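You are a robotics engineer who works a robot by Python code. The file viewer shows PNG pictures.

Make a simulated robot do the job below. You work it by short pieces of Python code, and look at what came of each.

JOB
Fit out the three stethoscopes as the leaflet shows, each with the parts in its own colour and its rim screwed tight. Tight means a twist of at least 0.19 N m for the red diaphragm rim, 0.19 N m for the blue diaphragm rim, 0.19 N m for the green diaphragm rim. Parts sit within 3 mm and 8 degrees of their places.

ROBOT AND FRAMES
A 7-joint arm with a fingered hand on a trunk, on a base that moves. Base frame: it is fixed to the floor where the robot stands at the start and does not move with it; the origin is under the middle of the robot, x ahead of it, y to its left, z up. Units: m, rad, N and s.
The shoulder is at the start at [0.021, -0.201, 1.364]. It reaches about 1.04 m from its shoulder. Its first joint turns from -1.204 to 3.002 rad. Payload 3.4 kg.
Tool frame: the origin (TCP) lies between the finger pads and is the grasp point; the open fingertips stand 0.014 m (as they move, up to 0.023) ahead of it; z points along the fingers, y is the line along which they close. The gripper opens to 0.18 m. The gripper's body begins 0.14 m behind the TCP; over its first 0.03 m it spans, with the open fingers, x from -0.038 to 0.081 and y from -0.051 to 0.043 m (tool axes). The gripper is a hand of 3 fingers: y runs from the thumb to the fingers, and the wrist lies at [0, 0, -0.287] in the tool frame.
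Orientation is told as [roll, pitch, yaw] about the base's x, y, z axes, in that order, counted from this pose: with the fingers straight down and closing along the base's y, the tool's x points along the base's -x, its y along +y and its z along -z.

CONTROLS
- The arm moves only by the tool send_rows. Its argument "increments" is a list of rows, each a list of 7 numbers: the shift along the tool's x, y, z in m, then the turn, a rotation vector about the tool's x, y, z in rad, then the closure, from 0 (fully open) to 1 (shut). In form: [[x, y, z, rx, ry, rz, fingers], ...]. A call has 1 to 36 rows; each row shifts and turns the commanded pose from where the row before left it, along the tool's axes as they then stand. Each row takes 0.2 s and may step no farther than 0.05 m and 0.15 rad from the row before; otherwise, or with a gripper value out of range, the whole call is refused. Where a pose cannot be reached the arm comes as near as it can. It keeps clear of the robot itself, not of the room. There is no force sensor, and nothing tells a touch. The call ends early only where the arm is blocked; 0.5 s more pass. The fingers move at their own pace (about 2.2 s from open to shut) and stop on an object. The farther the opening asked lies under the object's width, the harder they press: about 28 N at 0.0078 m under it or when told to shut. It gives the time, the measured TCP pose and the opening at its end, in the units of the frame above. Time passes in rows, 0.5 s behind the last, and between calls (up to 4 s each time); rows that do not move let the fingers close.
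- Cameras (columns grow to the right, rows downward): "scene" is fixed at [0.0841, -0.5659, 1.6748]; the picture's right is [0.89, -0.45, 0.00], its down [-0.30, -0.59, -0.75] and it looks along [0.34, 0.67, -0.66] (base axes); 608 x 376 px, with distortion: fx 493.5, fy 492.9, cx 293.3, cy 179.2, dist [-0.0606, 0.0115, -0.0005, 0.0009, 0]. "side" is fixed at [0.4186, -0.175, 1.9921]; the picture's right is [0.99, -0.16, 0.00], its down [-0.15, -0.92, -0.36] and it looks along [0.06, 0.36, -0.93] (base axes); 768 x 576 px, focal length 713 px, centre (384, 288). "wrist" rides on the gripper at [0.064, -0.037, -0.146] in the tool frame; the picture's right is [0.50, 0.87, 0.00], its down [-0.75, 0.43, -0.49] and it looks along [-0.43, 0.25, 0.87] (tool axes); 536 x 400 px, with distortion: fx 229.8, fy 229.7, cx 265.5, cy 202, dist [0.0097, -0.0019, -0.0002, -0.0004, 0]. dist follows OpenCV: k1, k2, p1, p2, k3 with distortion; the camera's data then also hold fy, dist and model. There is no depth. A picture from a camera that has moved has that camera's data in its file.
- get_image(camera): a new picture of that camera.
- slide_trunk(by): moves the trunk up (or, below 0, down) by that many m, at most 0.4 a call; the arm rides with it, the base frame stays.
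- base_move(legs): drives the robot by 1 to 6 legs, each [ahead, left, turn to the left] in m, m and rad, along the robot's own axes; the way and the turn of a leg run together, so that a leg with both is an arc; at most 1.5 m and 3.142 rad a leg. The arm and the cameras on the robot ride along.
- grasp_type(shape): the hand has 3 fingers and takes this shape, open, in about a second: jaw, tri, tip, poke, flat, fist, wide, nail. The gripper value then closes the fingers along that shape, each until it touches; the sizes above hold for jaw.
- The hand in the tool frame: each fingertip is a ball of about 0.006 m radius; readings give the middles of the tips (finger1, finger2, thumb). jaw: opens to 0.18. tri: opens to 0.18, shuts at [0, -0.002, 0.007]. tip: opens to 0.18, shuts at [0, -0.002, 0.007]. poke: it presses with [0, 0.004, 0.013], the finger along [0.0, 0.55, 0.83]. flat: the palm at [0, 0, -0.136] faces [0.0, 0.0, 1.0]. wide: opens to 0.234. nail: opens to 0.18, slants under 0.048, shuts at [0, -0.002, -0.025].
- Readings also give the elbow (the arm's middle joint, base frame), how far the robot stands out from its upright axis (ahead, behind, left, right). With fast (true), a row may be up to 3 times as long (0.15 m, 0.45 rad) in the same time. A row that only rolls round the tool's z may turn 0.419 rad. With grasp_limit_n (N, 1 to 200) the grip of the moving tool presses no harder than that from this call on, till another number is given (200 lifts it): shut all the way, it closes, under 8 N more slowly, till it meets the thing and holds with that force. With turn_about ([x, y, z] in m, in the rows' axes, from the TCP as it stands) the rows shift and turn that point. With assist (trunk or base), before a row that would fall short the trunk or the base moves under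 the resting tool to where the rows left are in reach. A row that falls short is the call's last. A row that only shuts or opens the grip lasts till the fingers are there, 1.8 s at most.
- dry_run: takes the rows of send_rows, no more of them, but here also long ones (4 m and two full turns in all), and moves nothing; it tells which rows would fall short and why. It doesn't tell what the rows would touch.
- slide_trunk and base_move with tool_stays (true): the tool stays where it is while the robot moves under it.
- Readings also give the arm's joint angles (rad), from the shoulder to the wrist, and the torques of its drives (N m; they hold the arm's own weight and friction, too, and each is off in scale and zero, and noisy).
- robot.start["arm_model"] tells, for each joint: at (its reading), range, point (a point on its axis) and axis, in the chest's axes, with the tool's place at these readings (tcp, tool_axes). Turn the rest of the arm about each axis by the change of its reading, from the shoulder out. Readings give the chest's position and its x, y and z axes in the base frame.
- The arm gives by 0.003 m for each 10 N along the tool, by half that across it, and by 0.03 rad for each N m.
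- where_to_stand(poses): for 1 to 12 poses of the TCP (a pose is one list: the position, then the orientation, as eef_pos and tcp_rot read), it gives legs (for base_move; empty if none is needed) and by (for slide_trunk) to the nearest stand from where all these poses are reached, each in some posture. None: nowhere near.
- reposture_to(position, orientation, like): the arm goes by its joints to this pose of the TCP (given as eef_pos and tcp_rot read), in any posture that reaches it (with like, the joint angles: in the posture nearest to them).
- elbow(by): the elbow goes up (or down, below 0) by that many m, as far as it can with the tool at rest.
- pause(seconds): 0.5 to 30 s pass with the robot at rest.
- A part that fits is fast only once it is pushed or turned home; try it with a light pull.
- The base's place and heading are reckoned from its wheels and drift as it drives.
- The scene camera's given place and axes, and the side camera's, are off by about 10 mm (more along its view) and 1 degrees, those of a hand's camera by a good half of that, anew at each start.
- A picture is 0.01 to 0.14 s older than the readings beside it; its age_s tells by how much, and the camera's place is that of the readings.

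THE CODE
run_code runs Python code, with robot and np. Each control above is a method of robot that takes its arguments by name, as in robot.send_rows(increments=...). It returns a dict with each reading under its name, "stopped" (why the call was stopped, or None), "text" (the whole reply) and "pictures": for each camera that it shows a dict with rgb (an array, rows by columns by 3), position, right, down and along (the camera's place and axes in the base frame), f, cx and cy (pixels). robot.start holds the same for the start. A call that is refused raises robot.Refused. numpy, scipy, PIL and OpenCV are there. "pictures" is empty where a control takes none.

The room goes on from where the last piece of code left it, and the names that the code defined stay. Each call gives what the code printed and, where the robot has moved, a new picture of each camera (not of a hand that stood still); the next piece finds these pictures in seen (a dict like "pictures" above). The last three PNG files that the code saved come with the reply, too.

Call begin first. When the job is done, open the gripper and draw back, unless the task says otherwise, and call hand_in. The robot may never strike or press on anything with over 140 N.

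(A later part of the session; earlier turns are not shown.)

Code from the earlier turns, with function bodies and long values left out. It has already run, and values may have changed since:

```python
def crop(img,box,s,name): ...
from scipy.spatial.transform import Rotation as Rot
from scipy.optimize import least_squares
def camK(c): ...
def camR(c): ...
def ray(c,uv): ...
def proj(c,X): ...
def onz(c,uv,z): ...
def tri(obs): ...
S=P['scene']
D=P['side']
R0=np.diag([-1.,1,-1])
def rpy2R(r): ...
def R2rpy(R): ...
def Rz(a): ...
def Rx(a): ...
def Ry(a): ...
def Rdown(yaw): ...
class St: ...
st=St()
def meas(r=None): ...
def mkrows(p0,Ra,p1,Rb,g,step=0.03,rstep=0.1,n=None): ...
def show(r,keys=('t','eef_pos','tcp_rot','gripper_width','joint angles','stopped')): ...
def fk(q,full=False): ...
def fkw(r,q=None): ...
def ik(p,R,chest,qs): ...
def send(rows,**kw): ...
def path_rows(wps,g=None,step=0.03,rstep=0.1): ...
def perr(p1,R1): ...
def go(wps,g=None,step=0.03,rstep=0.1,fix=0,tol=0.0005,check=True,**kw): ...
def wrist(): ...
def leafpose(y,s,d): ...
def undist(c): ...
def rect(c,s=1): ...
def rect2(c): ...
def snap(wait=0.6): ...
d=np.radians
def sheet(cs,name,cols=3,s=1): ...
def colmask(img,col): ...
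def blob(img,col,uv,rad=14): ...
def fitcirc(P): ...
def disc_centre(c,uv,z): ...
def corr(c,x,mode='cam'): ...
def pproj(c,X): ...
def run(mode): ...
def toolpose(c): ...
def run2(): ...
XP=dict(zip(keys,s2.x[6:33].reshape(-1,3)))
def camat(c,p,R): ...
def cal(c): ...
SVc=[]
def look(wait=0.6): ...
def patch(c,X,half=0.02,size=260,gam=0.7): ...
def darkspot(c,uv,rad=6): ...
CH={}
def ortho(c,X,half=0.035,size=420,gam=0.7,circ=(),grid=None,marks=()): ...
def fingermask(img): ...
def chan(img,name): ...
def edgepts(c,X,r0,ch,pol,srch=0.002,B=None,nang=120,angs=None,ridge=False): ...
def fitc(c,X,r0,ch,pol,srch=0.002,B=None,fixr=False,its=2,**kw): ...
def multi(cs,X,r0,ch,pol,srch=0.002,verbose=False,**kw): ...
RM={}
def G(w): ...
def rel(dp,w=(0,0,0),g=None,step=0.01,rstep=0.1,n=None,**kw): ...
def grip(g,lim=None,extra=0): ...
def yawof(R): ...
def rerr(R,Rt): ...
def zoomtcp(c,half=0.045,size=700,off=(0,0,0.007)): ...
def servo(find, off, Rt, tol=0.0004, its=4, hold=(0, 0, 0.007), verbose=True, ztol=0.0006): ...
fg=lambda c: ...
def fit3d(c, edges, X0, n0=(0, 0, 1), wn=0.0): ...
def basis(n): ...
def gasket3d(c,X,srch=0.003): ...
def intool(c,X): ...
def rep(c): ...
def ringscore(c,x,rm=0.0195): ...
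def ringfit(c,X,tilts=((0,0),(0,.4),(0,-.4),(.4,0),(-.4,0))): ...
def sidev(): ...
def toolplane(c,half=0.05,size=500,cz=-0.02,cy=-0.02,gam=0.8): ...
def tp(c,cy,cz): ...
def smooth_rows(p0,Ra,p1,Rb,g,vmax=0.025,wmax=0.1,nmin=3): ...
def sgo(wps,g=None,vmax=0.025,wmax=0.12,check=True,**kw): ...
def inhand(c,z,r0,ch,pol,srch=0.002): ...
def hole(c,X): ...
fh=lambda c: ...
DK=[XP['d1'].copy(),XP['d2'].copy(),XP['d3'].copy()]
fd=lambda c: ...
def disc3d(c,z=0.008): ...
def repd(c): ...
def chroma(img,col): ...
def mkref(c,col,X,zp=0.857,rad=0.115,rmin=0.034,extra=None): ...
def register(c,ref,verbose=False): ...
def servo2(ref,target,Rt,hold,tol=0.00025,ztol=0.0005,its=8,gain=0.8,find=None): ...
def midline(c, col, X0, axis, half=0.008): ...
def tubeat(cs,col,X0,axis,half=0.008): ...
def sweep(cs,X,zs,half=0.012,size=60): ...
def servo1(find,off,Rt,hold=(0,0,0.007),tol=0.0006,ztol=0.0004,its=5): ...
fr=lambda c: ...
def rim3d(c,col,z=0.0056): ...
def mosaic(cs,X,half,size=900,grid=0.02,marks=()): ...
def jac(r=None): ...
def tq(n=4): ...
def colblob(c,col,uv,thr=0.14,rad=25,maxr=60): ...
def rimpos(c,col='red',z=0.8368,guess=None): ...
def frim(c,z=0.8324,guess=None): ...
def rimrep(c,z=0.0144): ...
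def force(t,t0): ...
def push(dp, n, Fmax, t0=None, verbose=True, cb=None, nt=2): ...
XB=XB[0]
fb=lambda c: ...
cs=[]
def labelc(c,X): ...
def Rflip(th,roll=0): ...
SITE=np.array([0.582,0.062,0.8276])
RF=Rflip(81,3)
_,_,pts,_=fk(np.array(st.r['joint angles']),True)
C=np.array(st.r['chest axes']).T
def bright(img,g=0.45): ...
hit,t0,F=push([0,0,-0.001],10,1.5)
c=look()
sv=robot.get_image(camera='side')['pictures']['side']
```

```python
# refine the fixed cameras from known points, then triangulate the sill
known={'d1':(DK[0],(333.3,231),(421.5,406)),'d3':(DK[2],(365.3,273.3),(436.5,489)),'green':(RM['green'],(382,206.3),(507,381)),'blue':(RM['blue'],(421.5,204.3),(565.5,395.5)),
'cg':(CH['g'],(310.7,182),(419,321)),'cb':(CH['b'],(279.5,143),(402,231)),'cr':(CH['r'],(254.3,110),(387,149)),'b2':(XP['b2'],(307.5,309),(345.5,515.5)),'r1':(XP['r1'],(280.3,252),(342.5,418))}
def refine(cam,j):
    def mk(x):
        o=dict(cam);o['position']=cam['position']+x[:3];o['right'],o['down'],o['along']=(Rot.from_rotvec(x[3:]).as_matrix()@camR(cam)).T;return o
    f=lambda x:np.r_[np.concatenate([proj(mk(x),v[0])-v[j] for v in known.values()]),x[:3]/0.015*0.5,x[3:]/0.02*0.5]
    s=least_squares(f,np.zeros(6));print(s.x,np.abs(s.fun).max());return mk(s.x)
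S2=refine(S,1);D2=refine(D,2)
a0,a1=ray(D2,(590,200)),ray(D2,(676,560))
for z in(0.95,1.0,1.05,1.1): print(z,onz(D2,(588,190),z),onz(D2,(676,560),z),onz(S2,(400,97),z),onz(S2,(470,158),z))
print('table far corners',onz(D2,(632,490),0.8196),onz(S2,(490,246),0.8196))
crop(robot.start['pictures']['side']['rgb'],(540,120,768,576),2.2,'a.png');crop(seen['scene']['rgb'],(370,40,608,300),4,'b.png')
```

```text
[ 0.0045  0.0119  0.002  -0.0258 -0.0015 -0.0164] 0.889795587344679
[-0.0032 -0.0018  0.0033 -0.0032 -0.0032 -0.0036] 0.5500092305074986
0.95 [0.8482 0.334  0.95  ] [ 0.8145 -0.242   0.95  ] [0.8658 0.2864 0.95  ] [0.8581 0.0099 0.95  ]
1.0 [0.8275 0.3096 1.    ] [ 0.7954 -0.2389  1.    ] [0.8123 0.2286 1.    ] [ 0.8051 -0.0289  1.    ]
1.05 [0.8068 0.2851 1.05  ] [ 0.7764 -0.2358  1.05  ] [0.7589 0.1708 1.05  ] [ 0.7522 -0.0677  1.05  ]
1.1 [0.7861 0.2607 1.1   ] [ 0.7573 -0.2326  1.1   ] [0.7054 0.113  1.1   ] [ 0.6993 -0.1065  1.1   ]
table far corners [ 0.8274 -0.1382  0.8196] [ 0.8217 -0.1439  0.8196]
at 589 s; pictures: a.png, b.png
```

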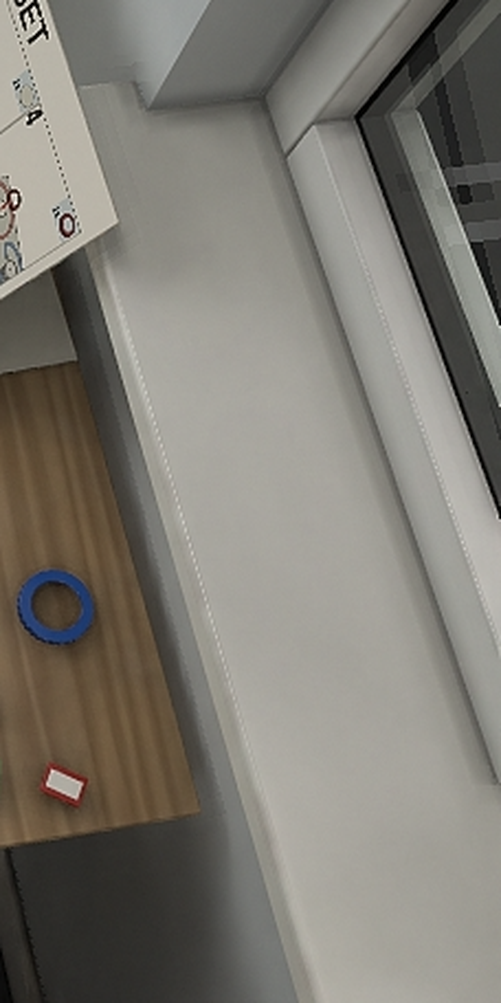

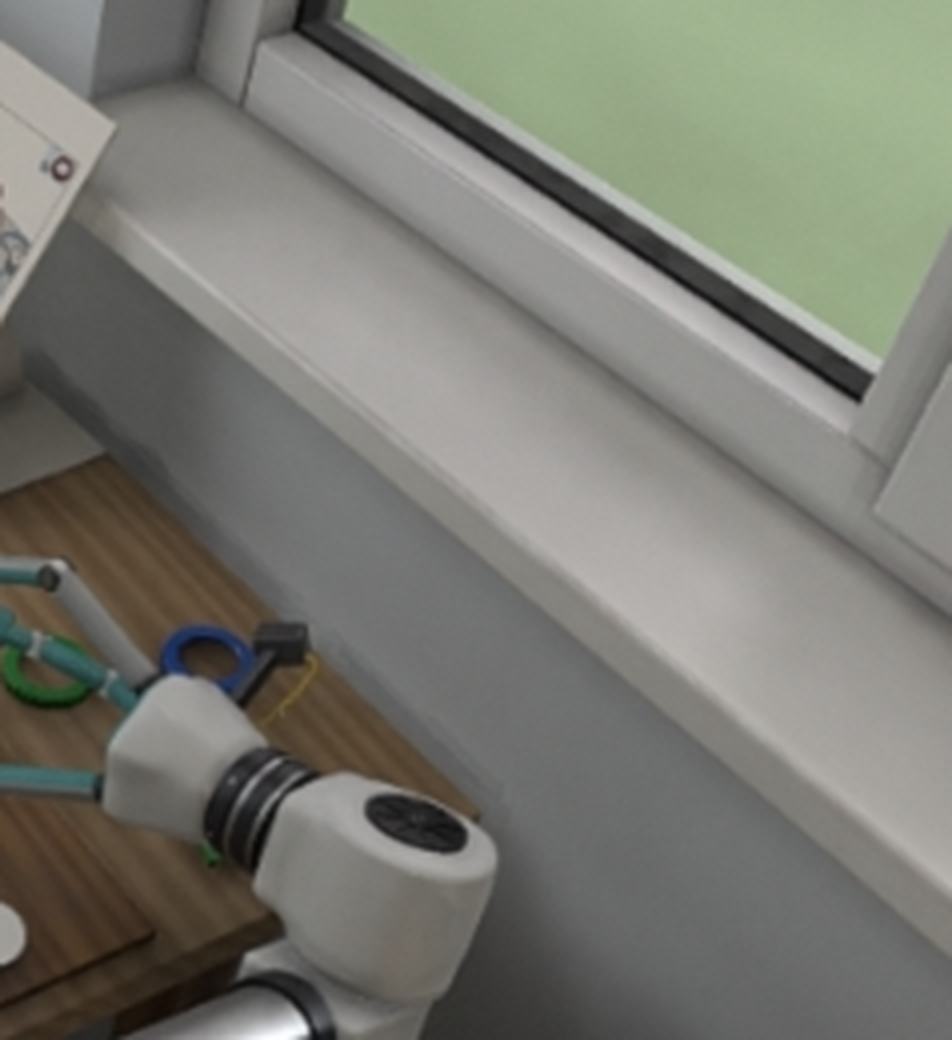

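```python
Ra_=Rdown(d(60))
sgo([(SITE+[0,0,0.12],RF),(SITE+[0,-0.02,0.12],Rflip(0)),(RM['green']+[0,0,0.09],Ra_),(RM['green']+[0,0,0.028],Ra_)],g=G(0.065),vmax=0.02,wmax=0.13)
def mkrimfinder(col,X):
    def f(c):
        a=fitc(c,X,0.0188,col,1,0.003);assert a is not None and a[3]>70 and a[2]<0.0002 and abs(a[1]-0.0188)<0.0006,a and a[:4];return a[0]
    return f
fgr=mkrimfinder('green',RM['green'])
c=look();print(fgr(c),c['P'],c['q'])
c,e=servo1(fgr,[0,0,0.010],Ra_,its=3,ztol=0.001)
sheet([zoomtcp(c,0.07,600)],'a.png',1)
```

```text
[0.6687 0.0646 0.8286] [0.6688 0.0638 0.8569] [ 1.728  0.777 -1.525  1.37  -1.581  1.628  1.119]
servo err mm [ -0.13   0.84 -11.34] rot [ 0.0036 -0.0031 -0.0036]
servo err mm [-0.22  0.38 -0.93] rot [ 0.0027 -0.0042 -0.004 ]
at 604 s; pictures: scene, wrist, side, a.png
```

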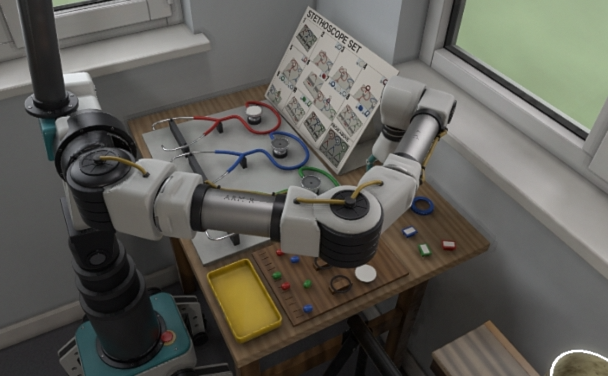

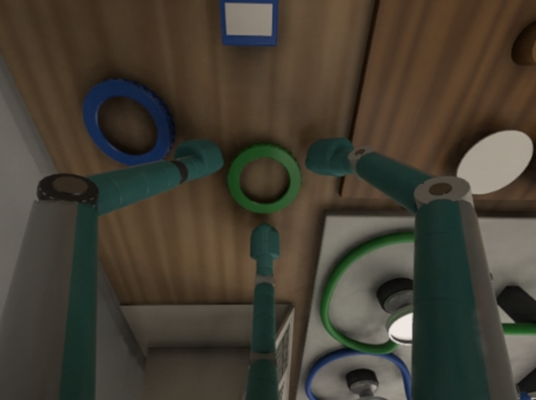

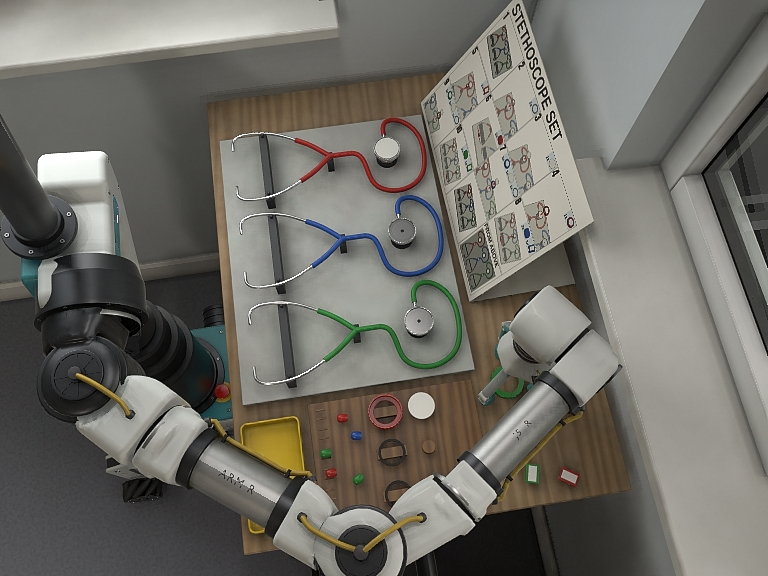

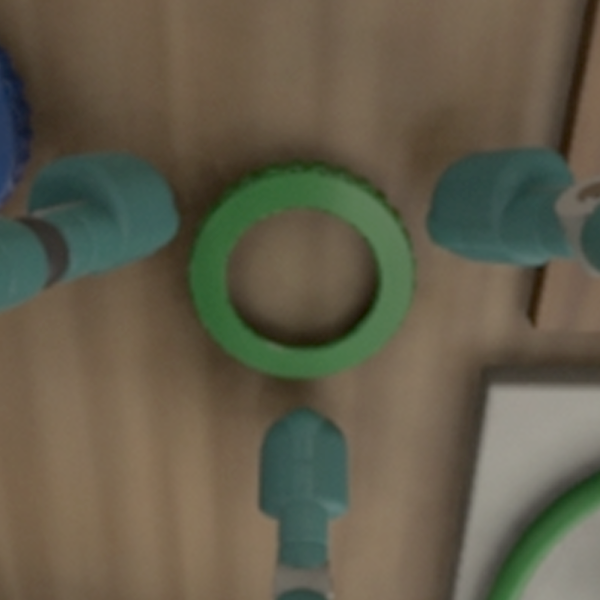

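```python
rel([e[0],e[1],0.8375-c['P'][2]],step=0.004)
hit,t0,F=push([0,0,-0.0008],8,1.0)
rel([0,0,max(0,(F[2]-0.3))*0.0003]);print(force(tq(2),t0))
c=look(0);zz=c['P'][2]-0.8286;print(c['P'],zz,intool(c,fgr(c)))
def rimrep2(c,col,z):
    B=np.stack([c['R'][:,0],-c['R'][:,1],-c['R'][:,2]],1)
    a=fitc(c,c['P']+c['R']@np.array([0,0,z]),0.0188,col,1,0.003,B=B)
    if a is None: print('RIM NOT IN HAND');raise RuntimeError('lost')
    ct=camat(c,np.zeros(3),R0);X=R0@intool(c,a[0]);n=np.array([0,0,1.])
    for it in range(2): X,n,res=fit3d(ct,[(edgepts(ct,X,0.0188,col,1,0.0012,basis(n))[1],0.0188)],X,n)
    print(st.r['t'],'fixed z',intool(c,a[0]),round(a[1],5),'3d',R0@X,R0@n,'w',c['w'],'R',np.linalg.norm(c['tips'][:,:2],axis=1));cs.append(c);return intool(c,a[0])
cs=[];rimrep2(c,'green',zz)
grip(1.0,lim=1.5,extra=2);rimrep2(look(),'green',zz)
rel([0,0,0.003],step=0.002)
for w in(0.5,3,4,4,4): rimrep2(look(w),'green',zz)
sheet([zoomtcp(x,0.05,380) for x in cs],'a.png',4)
```

```text
0 P [0.6681 0.0658 0.8356] F [-0.   0.1 -0. ] t7 0.14 
1 P [0.6673 0.0659 0.8344] F [-0.1 -0.1  0.4] t7 0.15 
2 P [0.6674 0.0655 0.8342] F [-0.3  0.5  1. ] t7 0.12 
3 P [0.6691 0.0655 0.8358] F [0.1 0.4 3.2] t7 0.14 
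[-0.1139 -0.3769  0.9757]
[0.6696 0.0658 0.8341] 0.005520433322732221 [0.0012 0.0007 0.0055]
614.9 fixed z [0.0012 0.0007 0.0055] 0.01885 3d [0.0012 0.0006 0.0054] [ 0.0087 -0.0049 -1.    ] w 0.0654 R [0.0393 0.0397 0.0388]
616.7 fixed z [0.0002 0.0002 0.0055] 0.01888 3d [0.0003 0.0001 0.0052] [ 0.0091 -0.0004 -1.    ] w 0.0547 R [0.0337 0.0336 0.0323]
618.1 fixed z [0.0004 0.0005 0.0055] 0.01877 3d [0.0002 0.0006 0.006 ] [ 0.0033 -0.0126 -0.9999] w 0.0539 R [0.0337 0.0335 0.0323]
621.1 fixed z [0.0005 0.0005 0.0055] 0.01885 3d [0.0003 0.0006 0.006 ] [ 0.0233 -0.016  -0.9996] w 0.0543 R [0.0337 0.0337 0.0323]
625.1 fixed z [0.0006 0.0005 0.0055] 0.01885 3d [0.0004 0.0006 0.006 ] [ 0.0262 -0.0092 -0.9996] w 0.0543 R [0.0337 0.0337 0.0323]
629.1 fixed z [0.0006 0.0005 0.0055] 0.01886 3d [0.0005 0.0005 0.0057] [ 0.0149 -0.0149 -0.9998] w 0.0543 R [0.0337 0.0337 0.0323]
633.1 fixed z [0.0006 0.0005 0.0055] 0.01883 3d [0.0005 0.0005 0.0058] [ 0.0165 -0.004  -0.9999] w 0.0543 R [0.0337 0.0337 0.0323]
at 633 s; pictures: scene, wrist, side, a.png
```

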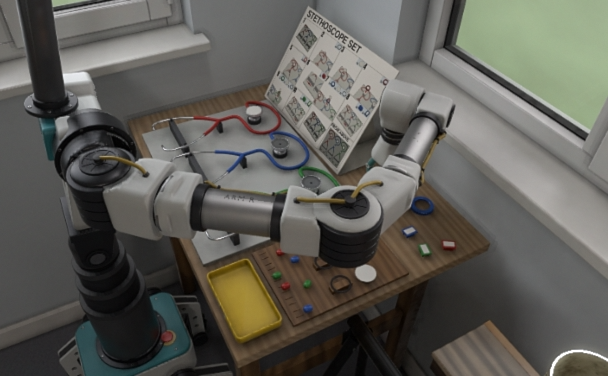

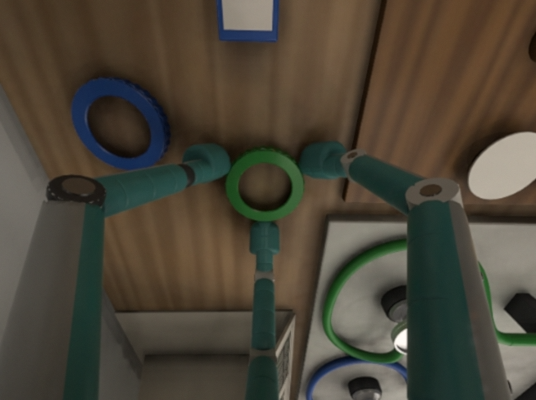

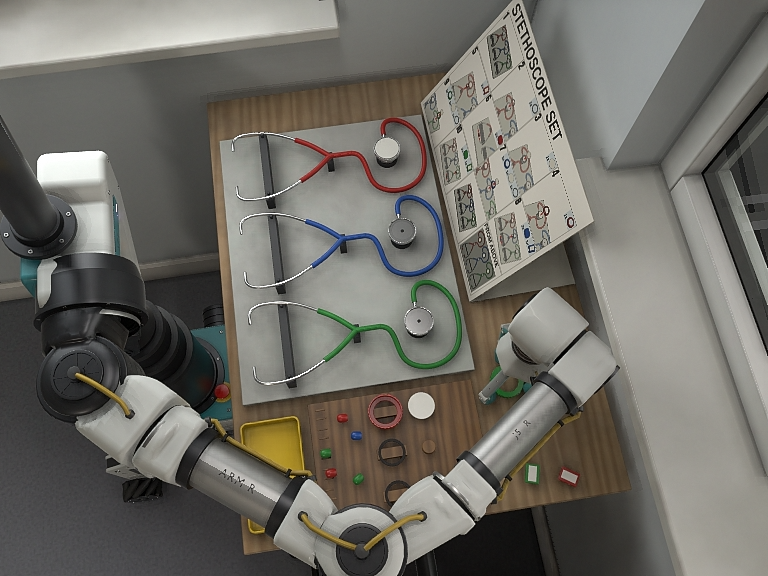

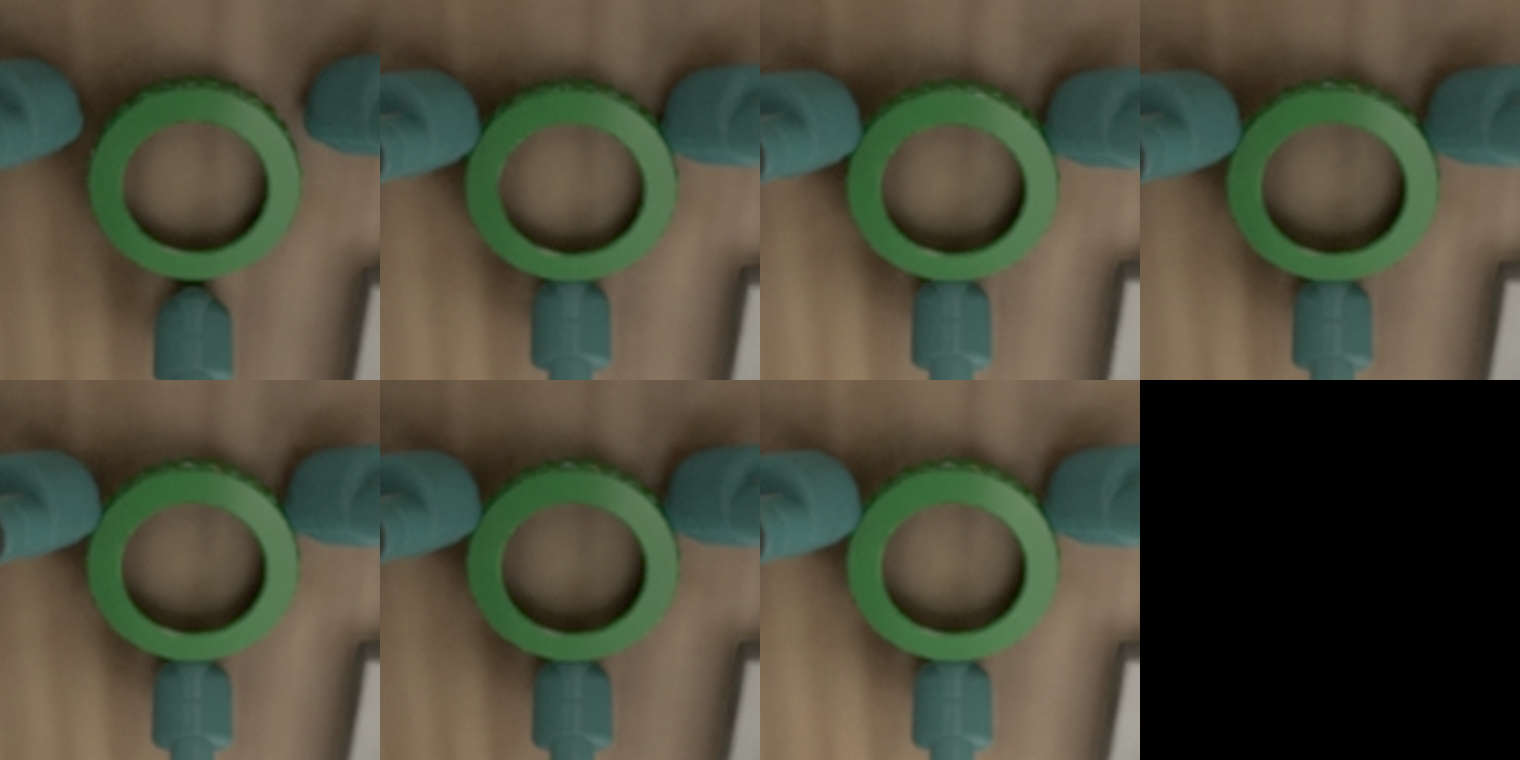

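```python
p,R=meas()
sgo([([0.697,0.120,p[2]+0.001],Ra_)],vmax=0.01);rimrep2(look(),'green',zz)
hit,t0,F=push([0,0,-0.001],7,0.8)
grip(G(0.066));c=look();RM['green']=fitc(c,[0.697,0.120,0.8286],0.0188,'green',1,0.003)[0];print(RM['green'])
rel([0,0,0.03],step=0.006)
sgo([([0.65,0.07,0.93],Ra_),(np.r_[XB[:2],0.93],Rdown(d(192)))],vmax=0.03,wmax=0.13)
c=look();print(c['q'],st.r['elbow'])
a=fitc(c,DK[0],0.0217,'b',-1,0.004);print('d1',a[:4]);DK[0]=a[0]
XB=fb(c);print(XB)
```

```text
636.0 fixed z [0.0005 0.0006 0.0055] 0.01891 3d [0.0007 0.0004 0.0052] [ 0.0054 -0.0228 -0.9997] w 0.0543 R [0.0337 0.0337 0.0323]
0 P [0.6957 0.1212 0.8388] F [-0.   0.1 -0.1] t7 0.15 
1 P [0.696  0.1218 0.8363] F [ 0.   0.1 -0. ] t7 0.15 
2 P [0.6971 0.1221 0.8348] F [0.  0.  0.2] t7 0.15 
3 P [0.6971 0.1221 0.8348] F [-0.1 -0.2  0.2] t7 0.15 
4 P [0.695  0.1211 0.8364] F [0.6 0.2 2.4] t7 0.14 
[0.6946 0.1211 0.8286]
[ 1.805  1.152 -1.403  2.07  -1.424  1.768 -0.836] [0.2813, -0.2505, 1.1463]
d1 (array([0.5188, 0.0461, 0.8406]), np.float64(0.022031238209847547), np.float64(1.571628283619439e-05), 120)
[0.4587 0.045  0.8401]
at 657 s; pictures: scene, wrist, side
```

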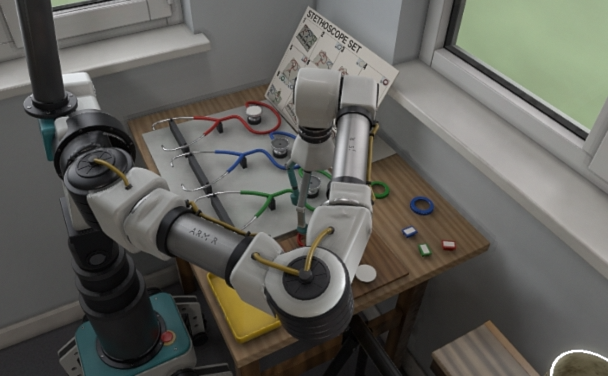

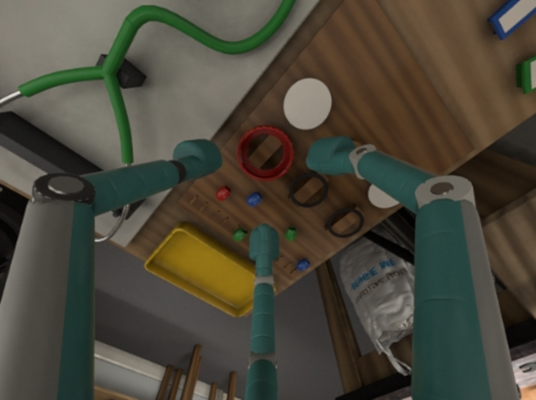

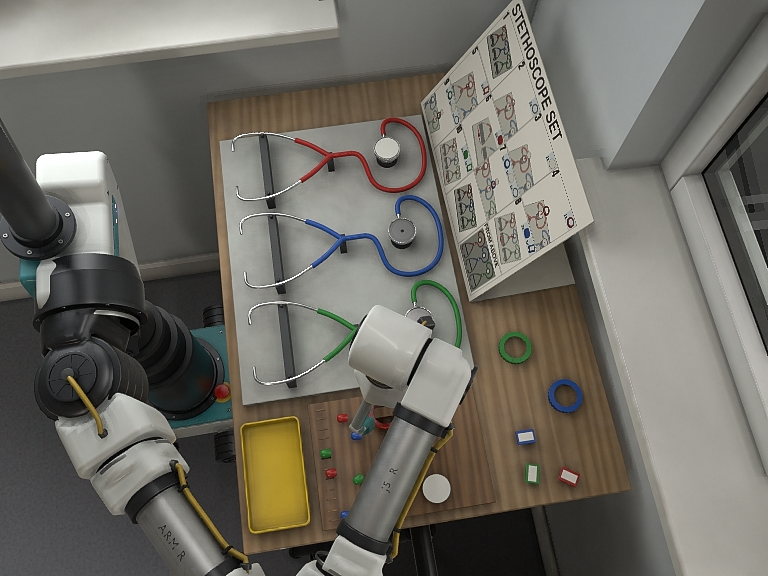

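```python
HD=18
hd=np.array([-np.sin(d(HD)),np.cos(d(HD)),0]);ax=np.array([np.cos(d(HD)),np.sin(d(HD)),0])
def Rflip(th,roll=0): return Rot.from_rotvec(ax*d(th)).as_matrix()@Rdown(d(180+HD))@Rz(d(roll))
SITE=np.array([0.594,0.056,0.8276]);RF=Rflip(81.5,4.5)
print(robot.dry_run(increments=path_rows([(SITE+[0,0,0.08],Rflip(0)),(SITE+[0,0,0.08],RF),(SITE+[0,0,0.028],RF)],None,0.03,0.1))['text'])
Rp=Rdown(d(175))@Rx(d(-5.6))
sgo([(XB+[0,0,0.035],Rp)],g=G(0.064),vmax=0.015)
c,e=servo1(fb,[0,0,0.018],Rp,its=3,tol=0.0007,ztol=0.001)
rel([e[0],e[1],e[2]-0.0115],step=0.004)
c,e=servo1(fb,[0,0,0.0056],Rp,its=4,tol=0.0007,ztol=0.0003)
print([round((c['P']+c['R']@np.r_[t[:2],0.007])[2]-0.8392,4) for t in c['tips']])
cs=[];zz=0.0126;rimrep(c,zz)
grip(1.0,lim=1.5,extra=2);rimrep(look(),zz)
rel([0,0,0.003],step=0.002)
for w in(0.5,4,4): rimrep(look(w),zz)
sheet([zoomtcp(x,0.05,300) for x in cs],'a.png',5)
```

```text
every row is in reach
fingertips at the last pose, as now bent (base frame): [[0.624, 0.07, 0.83], [0.559, 0.05, 0.836], [0.593, 0.07, 0.891]]
servo err mm [ 0.47  1.01 -7.95] rot [ 0.0014 -0.0042 -0.0032]
servo err mm [-0.28 -0.88  0.06] rot [ 0.0022 -0.005  -0.0024]
servo err mm [ 0.51  0.32 -0.82] rot [ 0.0024 -0.0042 -0.0029]
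servo err mm [-0.12  0.23 -0.31] rot [ 0.0026 -0.0038 -0.0021]
servo err mm [-0.63  0.01 -0.06] rot [ 0.0026 -0.0038 -0.0021]
[np.float64(0.0084), np.float64(0.0086), np.float64(0.0028)]
664.5 fixed z [-0.0004 -0.0008  0.0126] 0.01874 3d [-0.0019  0.0001  0.0157] [ 0.0101  0.093  -0.9956] w 0.0638 R [0.0389 0.0381 0.0379] [0.0076 0.0079 0.0066]
666.2 fixed z [-0.0001 -0.0005  0.0126] 0.01883 3d [-0.0012  0.0002  0.0151] [ 0.0095  0.0794 -0.9968] w 0.0534 R [0.0341 0.0329 0.0345] [0.0077 0.0069 0.0082]
667.5 fixed z [-0.     -0.0006  0.0126] 0.01879 3d [-0.0013  0.0003  0.0157] [ 0.0042  0.079  -0.9969] w 0.0534 R [0.0341 0.0329 0.0345] [0.0077 0.0069 0.0082]
671.5 fixed z [-0.0001 -0.0004  0.0126] 0.01865 3d [-0.0013  0.0003  0.0152] [-0.0105  0.0861 -0.9962] w 0.0551 R [0.0341 0.0329 0.0336] [0.0077 0.0069 0.0067]
675.5 fixed z [ 0.0001 -0.0002  0.0126] 0.01873 3d [-0.0012  0.0006  0.0157] [ 0.0088  0.0829 -0.9965] w 0.0546 R [0.0341 0.0326 0.0332] [0.0077 0.0078 0.0076]
at 676 s; pictures: scene, wrist, side, a.png
```

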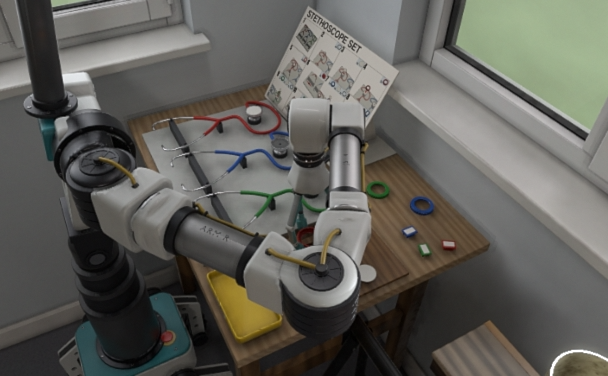

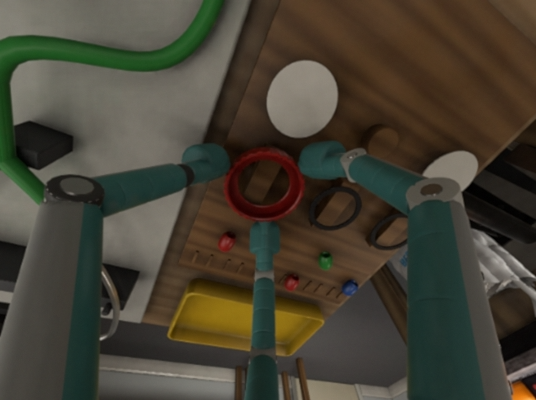

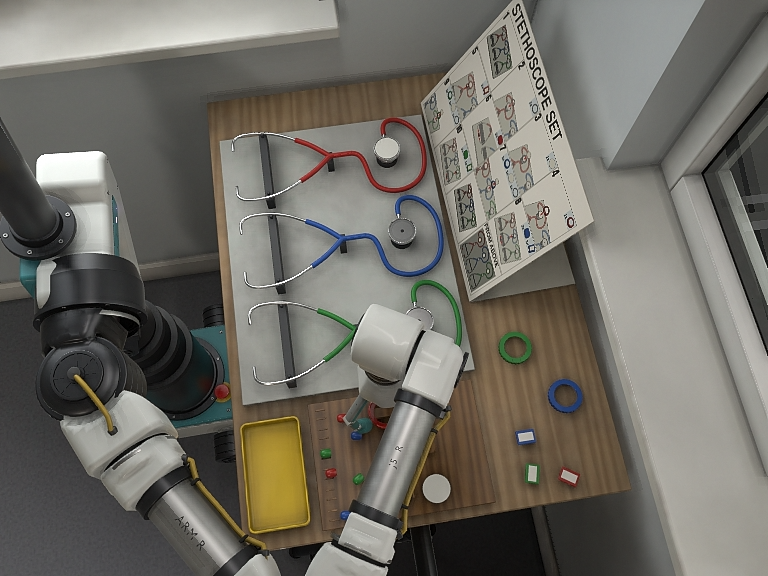

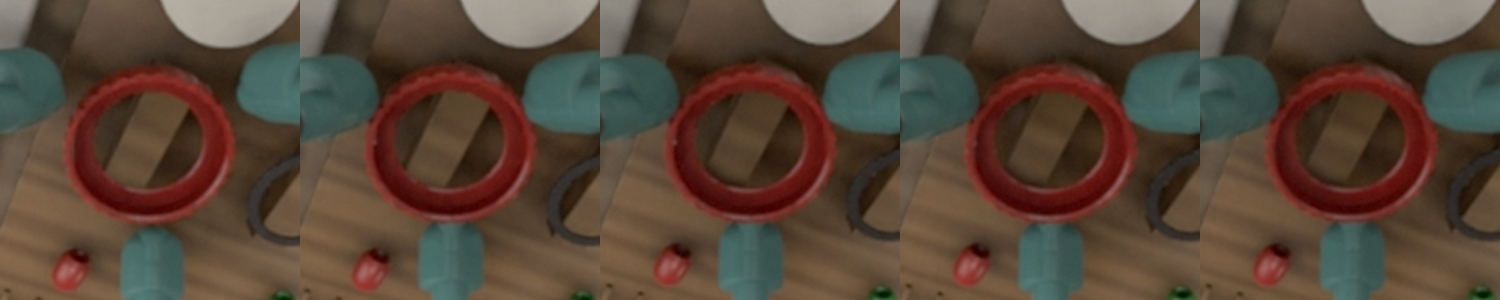

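```python
p,R=meas()
sgo([(np.r_[p[:2],0.882],R),(SITE+[0,0,0.055],Rflip(0)),(SITE+[0,0,0.055],RF)],vmax=0.015,wmax=0.12)
c=look(0.5);rimrep(c,zz);print(c['P'],rerr(c['R'],RF))
rel(SITE+[0,0,0.0355]-c['P'],rerr(c['R'],RF),step=0.004)
c=look(0.5);rimrep(c,zz);print(c['P'],rerr(c['R'],RF))
sv=robot.get_image(camera='side')['pictures']['side'];crop(sv['rgb'],(390,340,590,520),5,'a.png')
```

```text
684.1 fixed z [ 0.0003 -0.001   0.0126] 0.01875 3d [-0.     -0.0006  0.0134] [-0.0157  0.071  -0.9974] w 0.055 R [0.0341 0.0326 0.035 ] [0.0077 0.0075 0.0064]
[0.5948 0.0553 0.8823] [ 0.0027 -0.007  -0.0038]
686.0 fixed z [ 0.0003 -0.0011  0.0126] 0.01894 3d [-0.0001 -0.0007  0.0131] [-0.0151  0.0722 -0.9973] w 0.055 R [0.0341 0.0326 0.035 ] [0.0077 0.0075 0.0064]
[0.5949 0.0552 0.8628] [-0.0015  0.0017  0.0002]
at 686 s; pictures: scene, wrist, side, a.png
```

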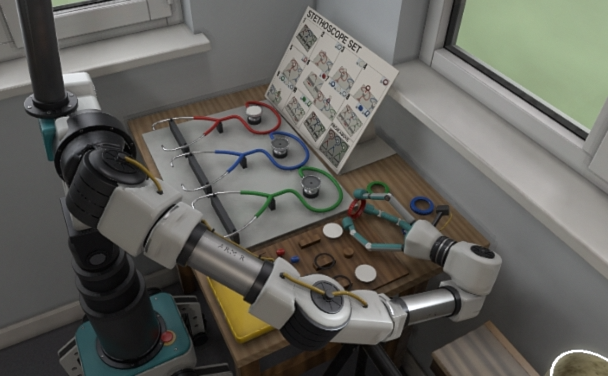

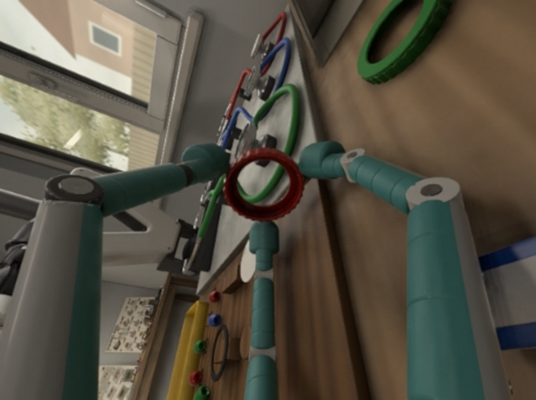

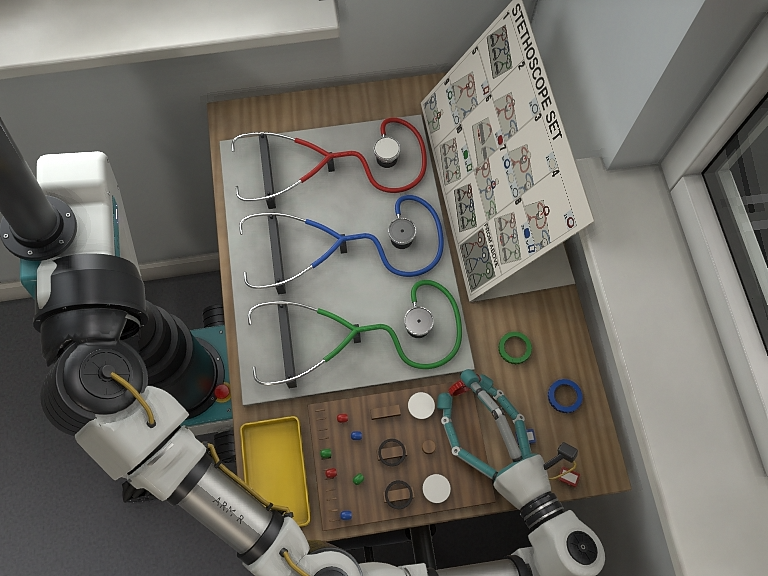

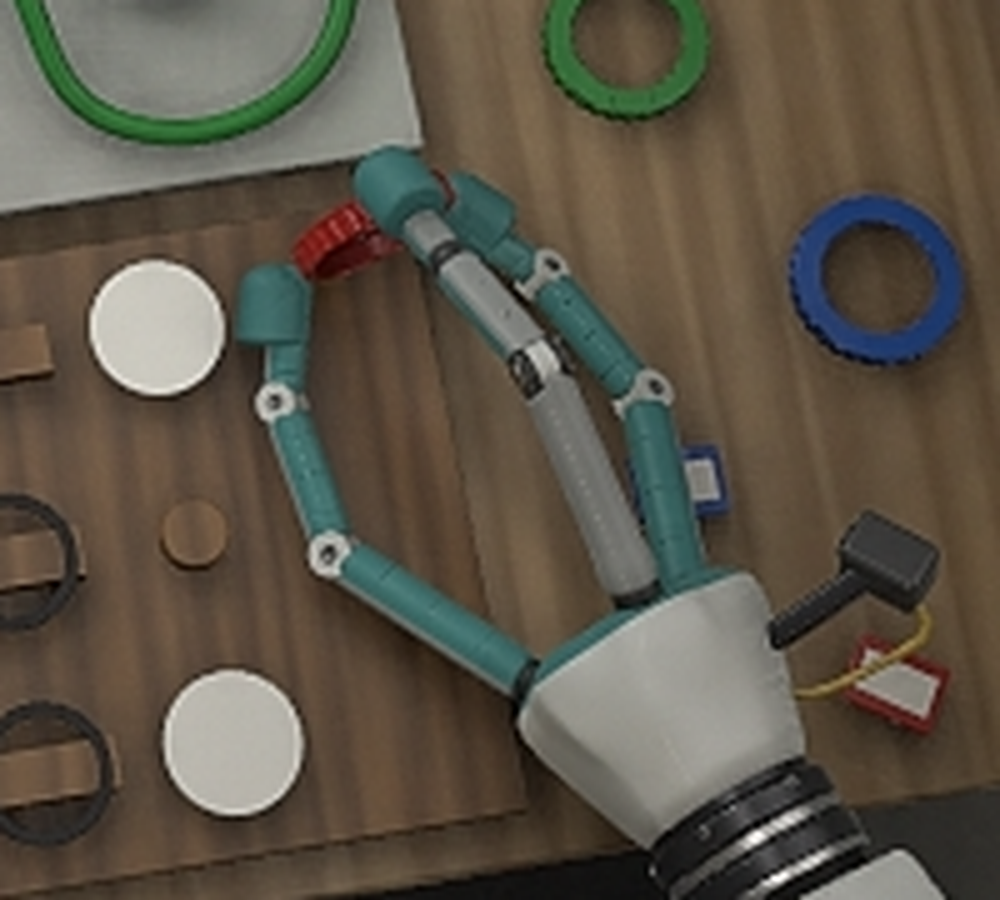

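```python
RF=Rflip(83,4);SITE=np.array([0.5975,0.055,0.8276])
rel(SITE+[0,0,0.034]-c['P'],rerr(c['R'],RF),step=0.004)
hit,t0,F=push([0,0,-0.0008],10,0.7,nt=2)
c=look(0);rimrep(c,zz);print(c['P'],rerr(c['R'],RF))
sv=robot.get_image(camera='side')['pictures']['side'];crop(sv['rgb'],(390,340,590,520),5,'a.png')
sheet([zoomtcp(c,0.06,700)],'b.png',1)
```

```text
0 P [0.5956 0.057  0.8622] F [-0.2  0.1  1.1] t7 0.2 
690.3 fixed z [ 0.0001 -0.001   0.0126] 0.01909 3d [ 0.     -0.0007  0.0126] [-0.0347  0.0989 -0.9945] w 0.0549 R [0.0331 0.0326 0.035 ] [0.0067 0.0075 0.0064]
[0.5972 0.0564 0.8611] [-0.0029  0.003   0.0007]
at 690 s; pictures: scene, wrist, side, a.png, b.png
```

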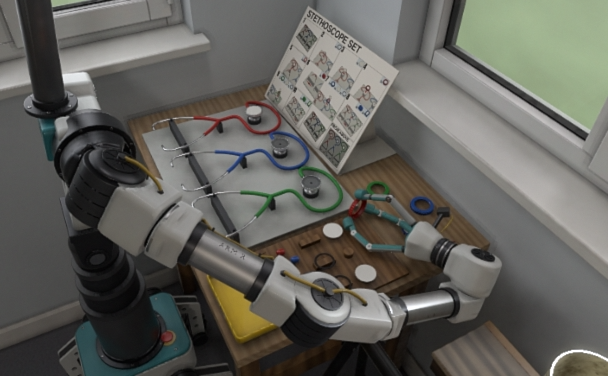

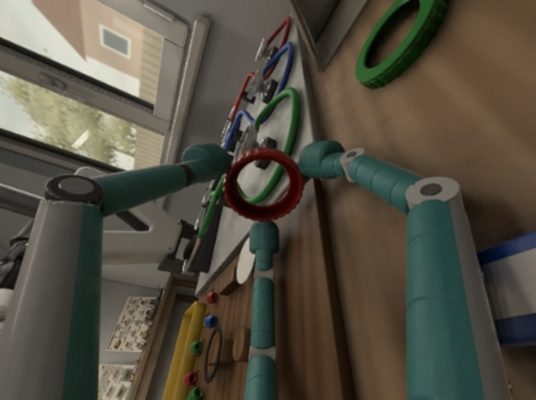

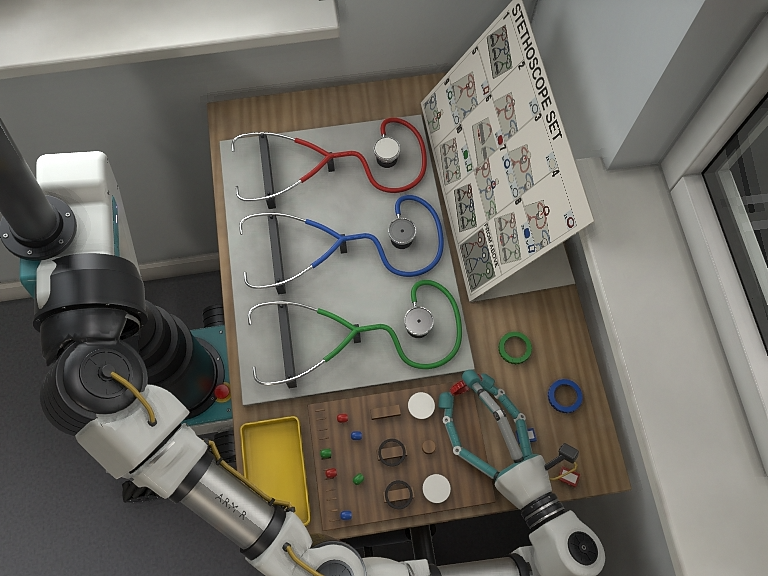

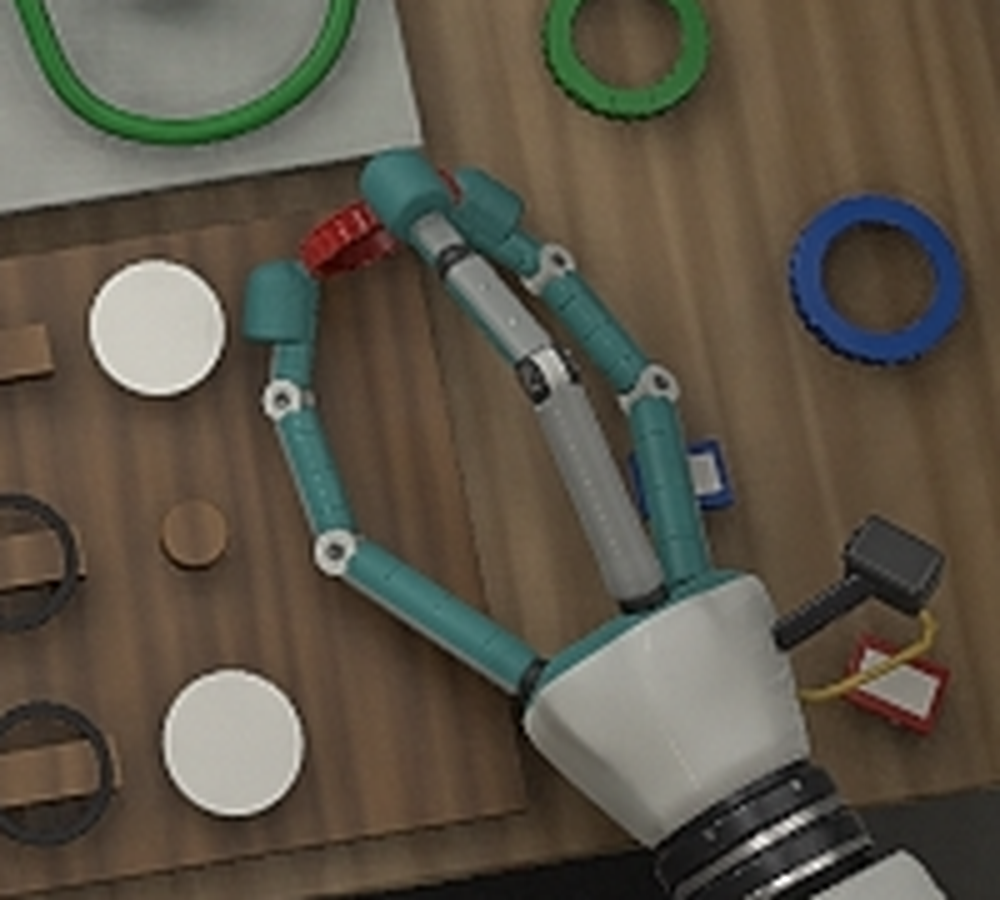

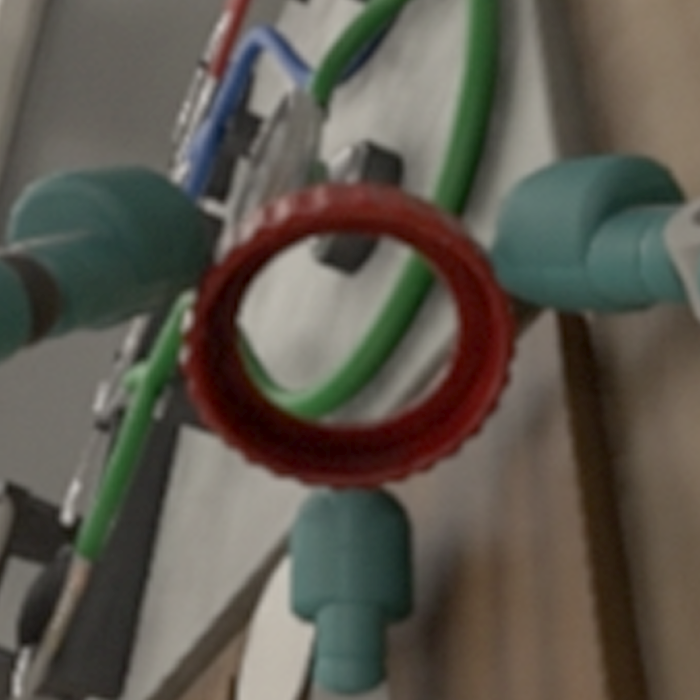

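```python
rel([0,0,0.005],step=0.003)
HD=24
hd=np.array([-np.sin(d(HD)),np.cos(d(HD)),0]);ax=np.array([np.cos(d(HD)),np.sin(d(HD)),0])
RF=Rflip(82,3.5);SITE=np.array([0.5955,0.061,0.8276])
sgo([(SITE+[0,0,0.037],RF)],vmax=0.004,wmax=0.04)
c=look(0.5);print(c['P'],rerr(c['R'],RF),c['q'])
rel(SITE+[0,0,0.035]-c['P'],rerr(c['R'],RF))
hit,t0,F=push([0,0,-0.0008],10,0.7,nt=2)
c=look(0);rimrep(c,zz);print(c['P'],rerr(c['R'],RF))
sv=robot.get_image(camera='side')['pictures']['side'];crop(sv['rgb'],(390,340,590,520),5,'a.png')
sheet([zoomtcp(c,0.06,700)],'b.png',1)
```

```text
[0.5962 0.0588 0.8651] [ 0.0031  0.0005 -0.0024] [ 1.189  0.757 -1.293  0.682 -0.51   1.988 -1.974]
0 P [0.5967 0.063  0.8622] F [ 0.  -0.4 -0. ] t7 0.12 
1 P [0.595  0.0611 0.8617] F [-0.1  0.3 -0.1] t7 0.11 
2 P [0.5959 0.064  0.8609] F [-0.  -0.4 -0. ] t7 0.12 
3 P [0.596  0.0624 0.8603] F [ 0.  -0.5  0. ] t7 0.12 
4 P [0.5952 0.0624 0.8587] F [ 0.  -0.4  0. ] t7 0.13 
5 P [0.5966 0.0619 0.8589] F [-0.1 -0.2  0.1] t7 0.12 
6 P [0.5957 0.0621 0.8579] F [0.1 0.2 0.1] t7 0.15 
7 P [0.5957 0.0621 0.858 ] F [-0.  -0.1  0.1] t7 0.13 
8 P [0.5968 0.0617 0.8558] F [ 0.  -0.2  1.5] t7 0.11 
709.2 fixed z [ 0.0002 -0.0017  0.0126] 0.01887 3d [-0.0004 -0.0011  0.0138] [-0.0224  0.0725 -0.9971] w 0.0549 R [0.0338 0.0326 0.035 ] [0.0063 0.0075 0.0064]
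[0.5971 0.0616 0.8554] [ 0.0025 -0.001   0.0064]
at 709 s; pictures: scene, wrist, side, a.png, b.png
```

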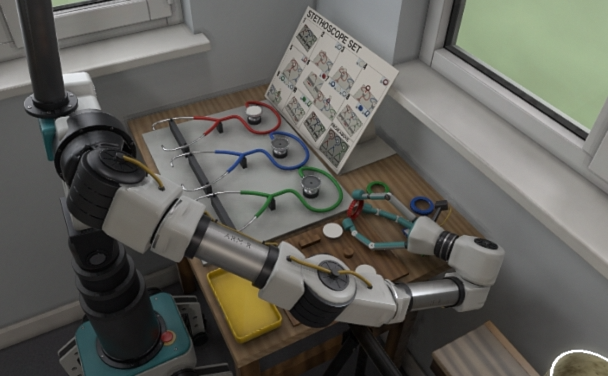

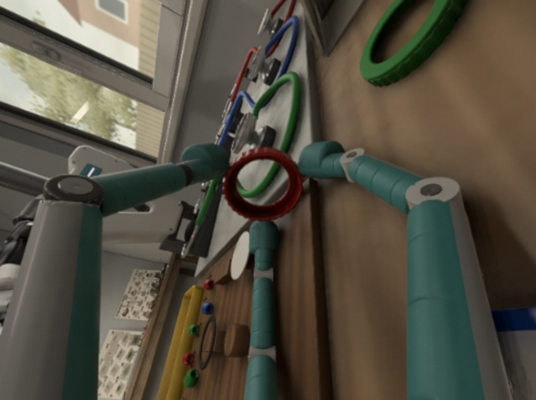

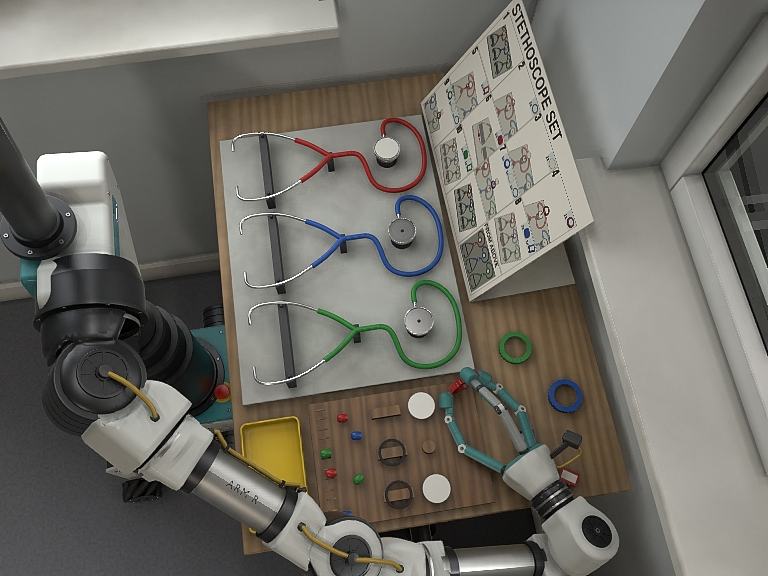

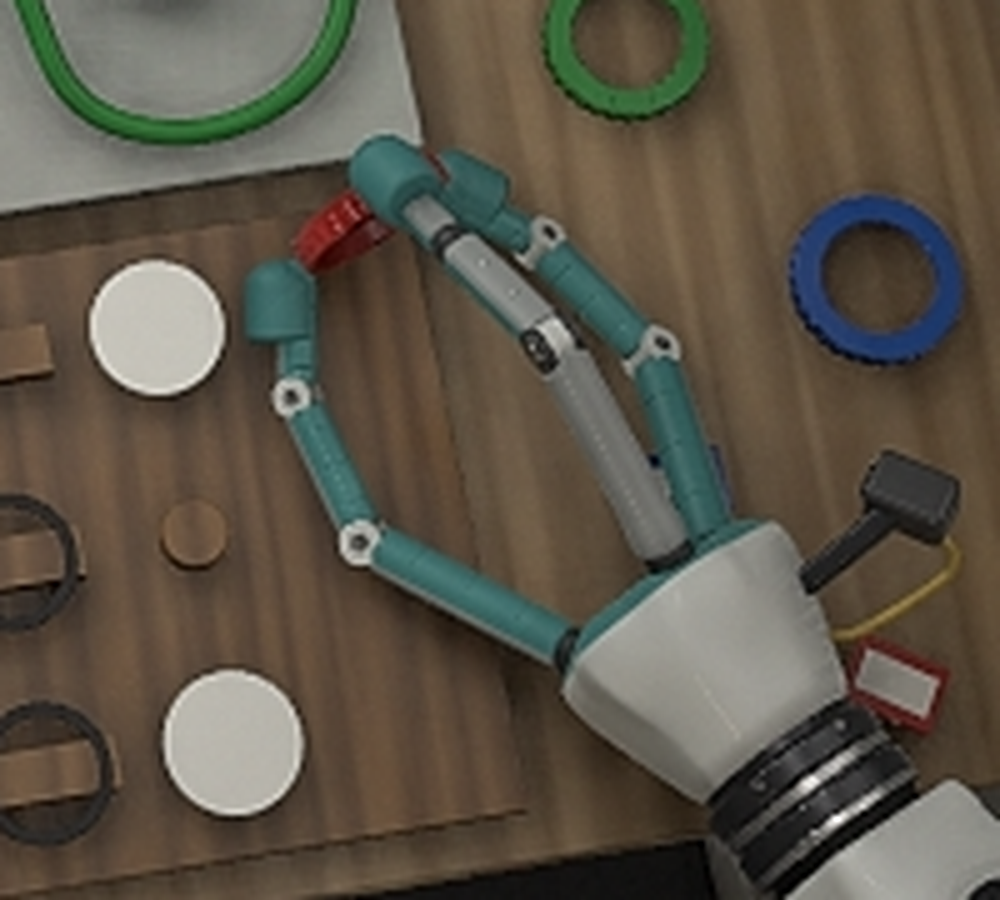

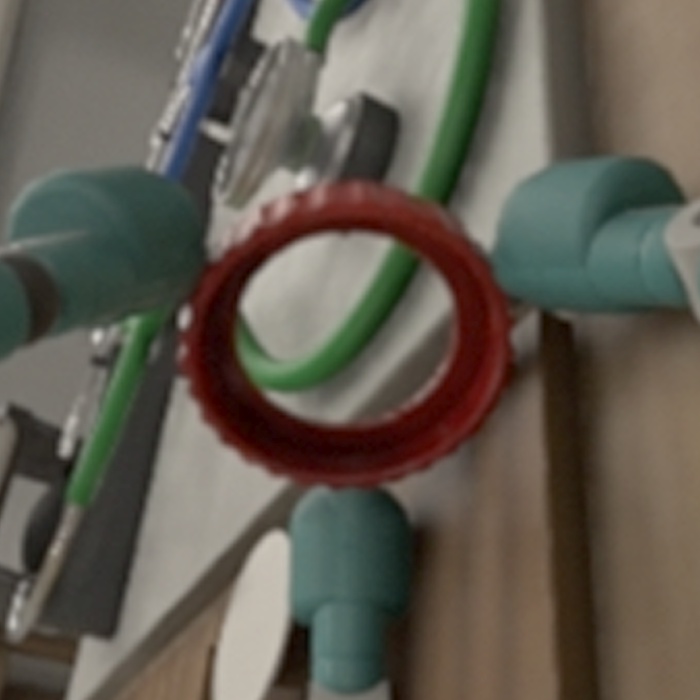

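```python
rel([0,0,0.0004])
grip(G(0.063));c=look(1.0);print(c['P'],force(tq(2),t0),c['w'])
sv=robot.get_image(camera='side')['pictures']['side'];crop(sv['rgb'],(390,340,590,520),5,'a.png')
sheet([zoomtcp(c,0.06,700)],'b.png',1)
```

```text
[0.5971 0.0618 0.8557] [ 0.0459 -0.2697  2.6555] 0.0617
at 713 s; pictures: scene, wrist, side, a.png, b.png
```

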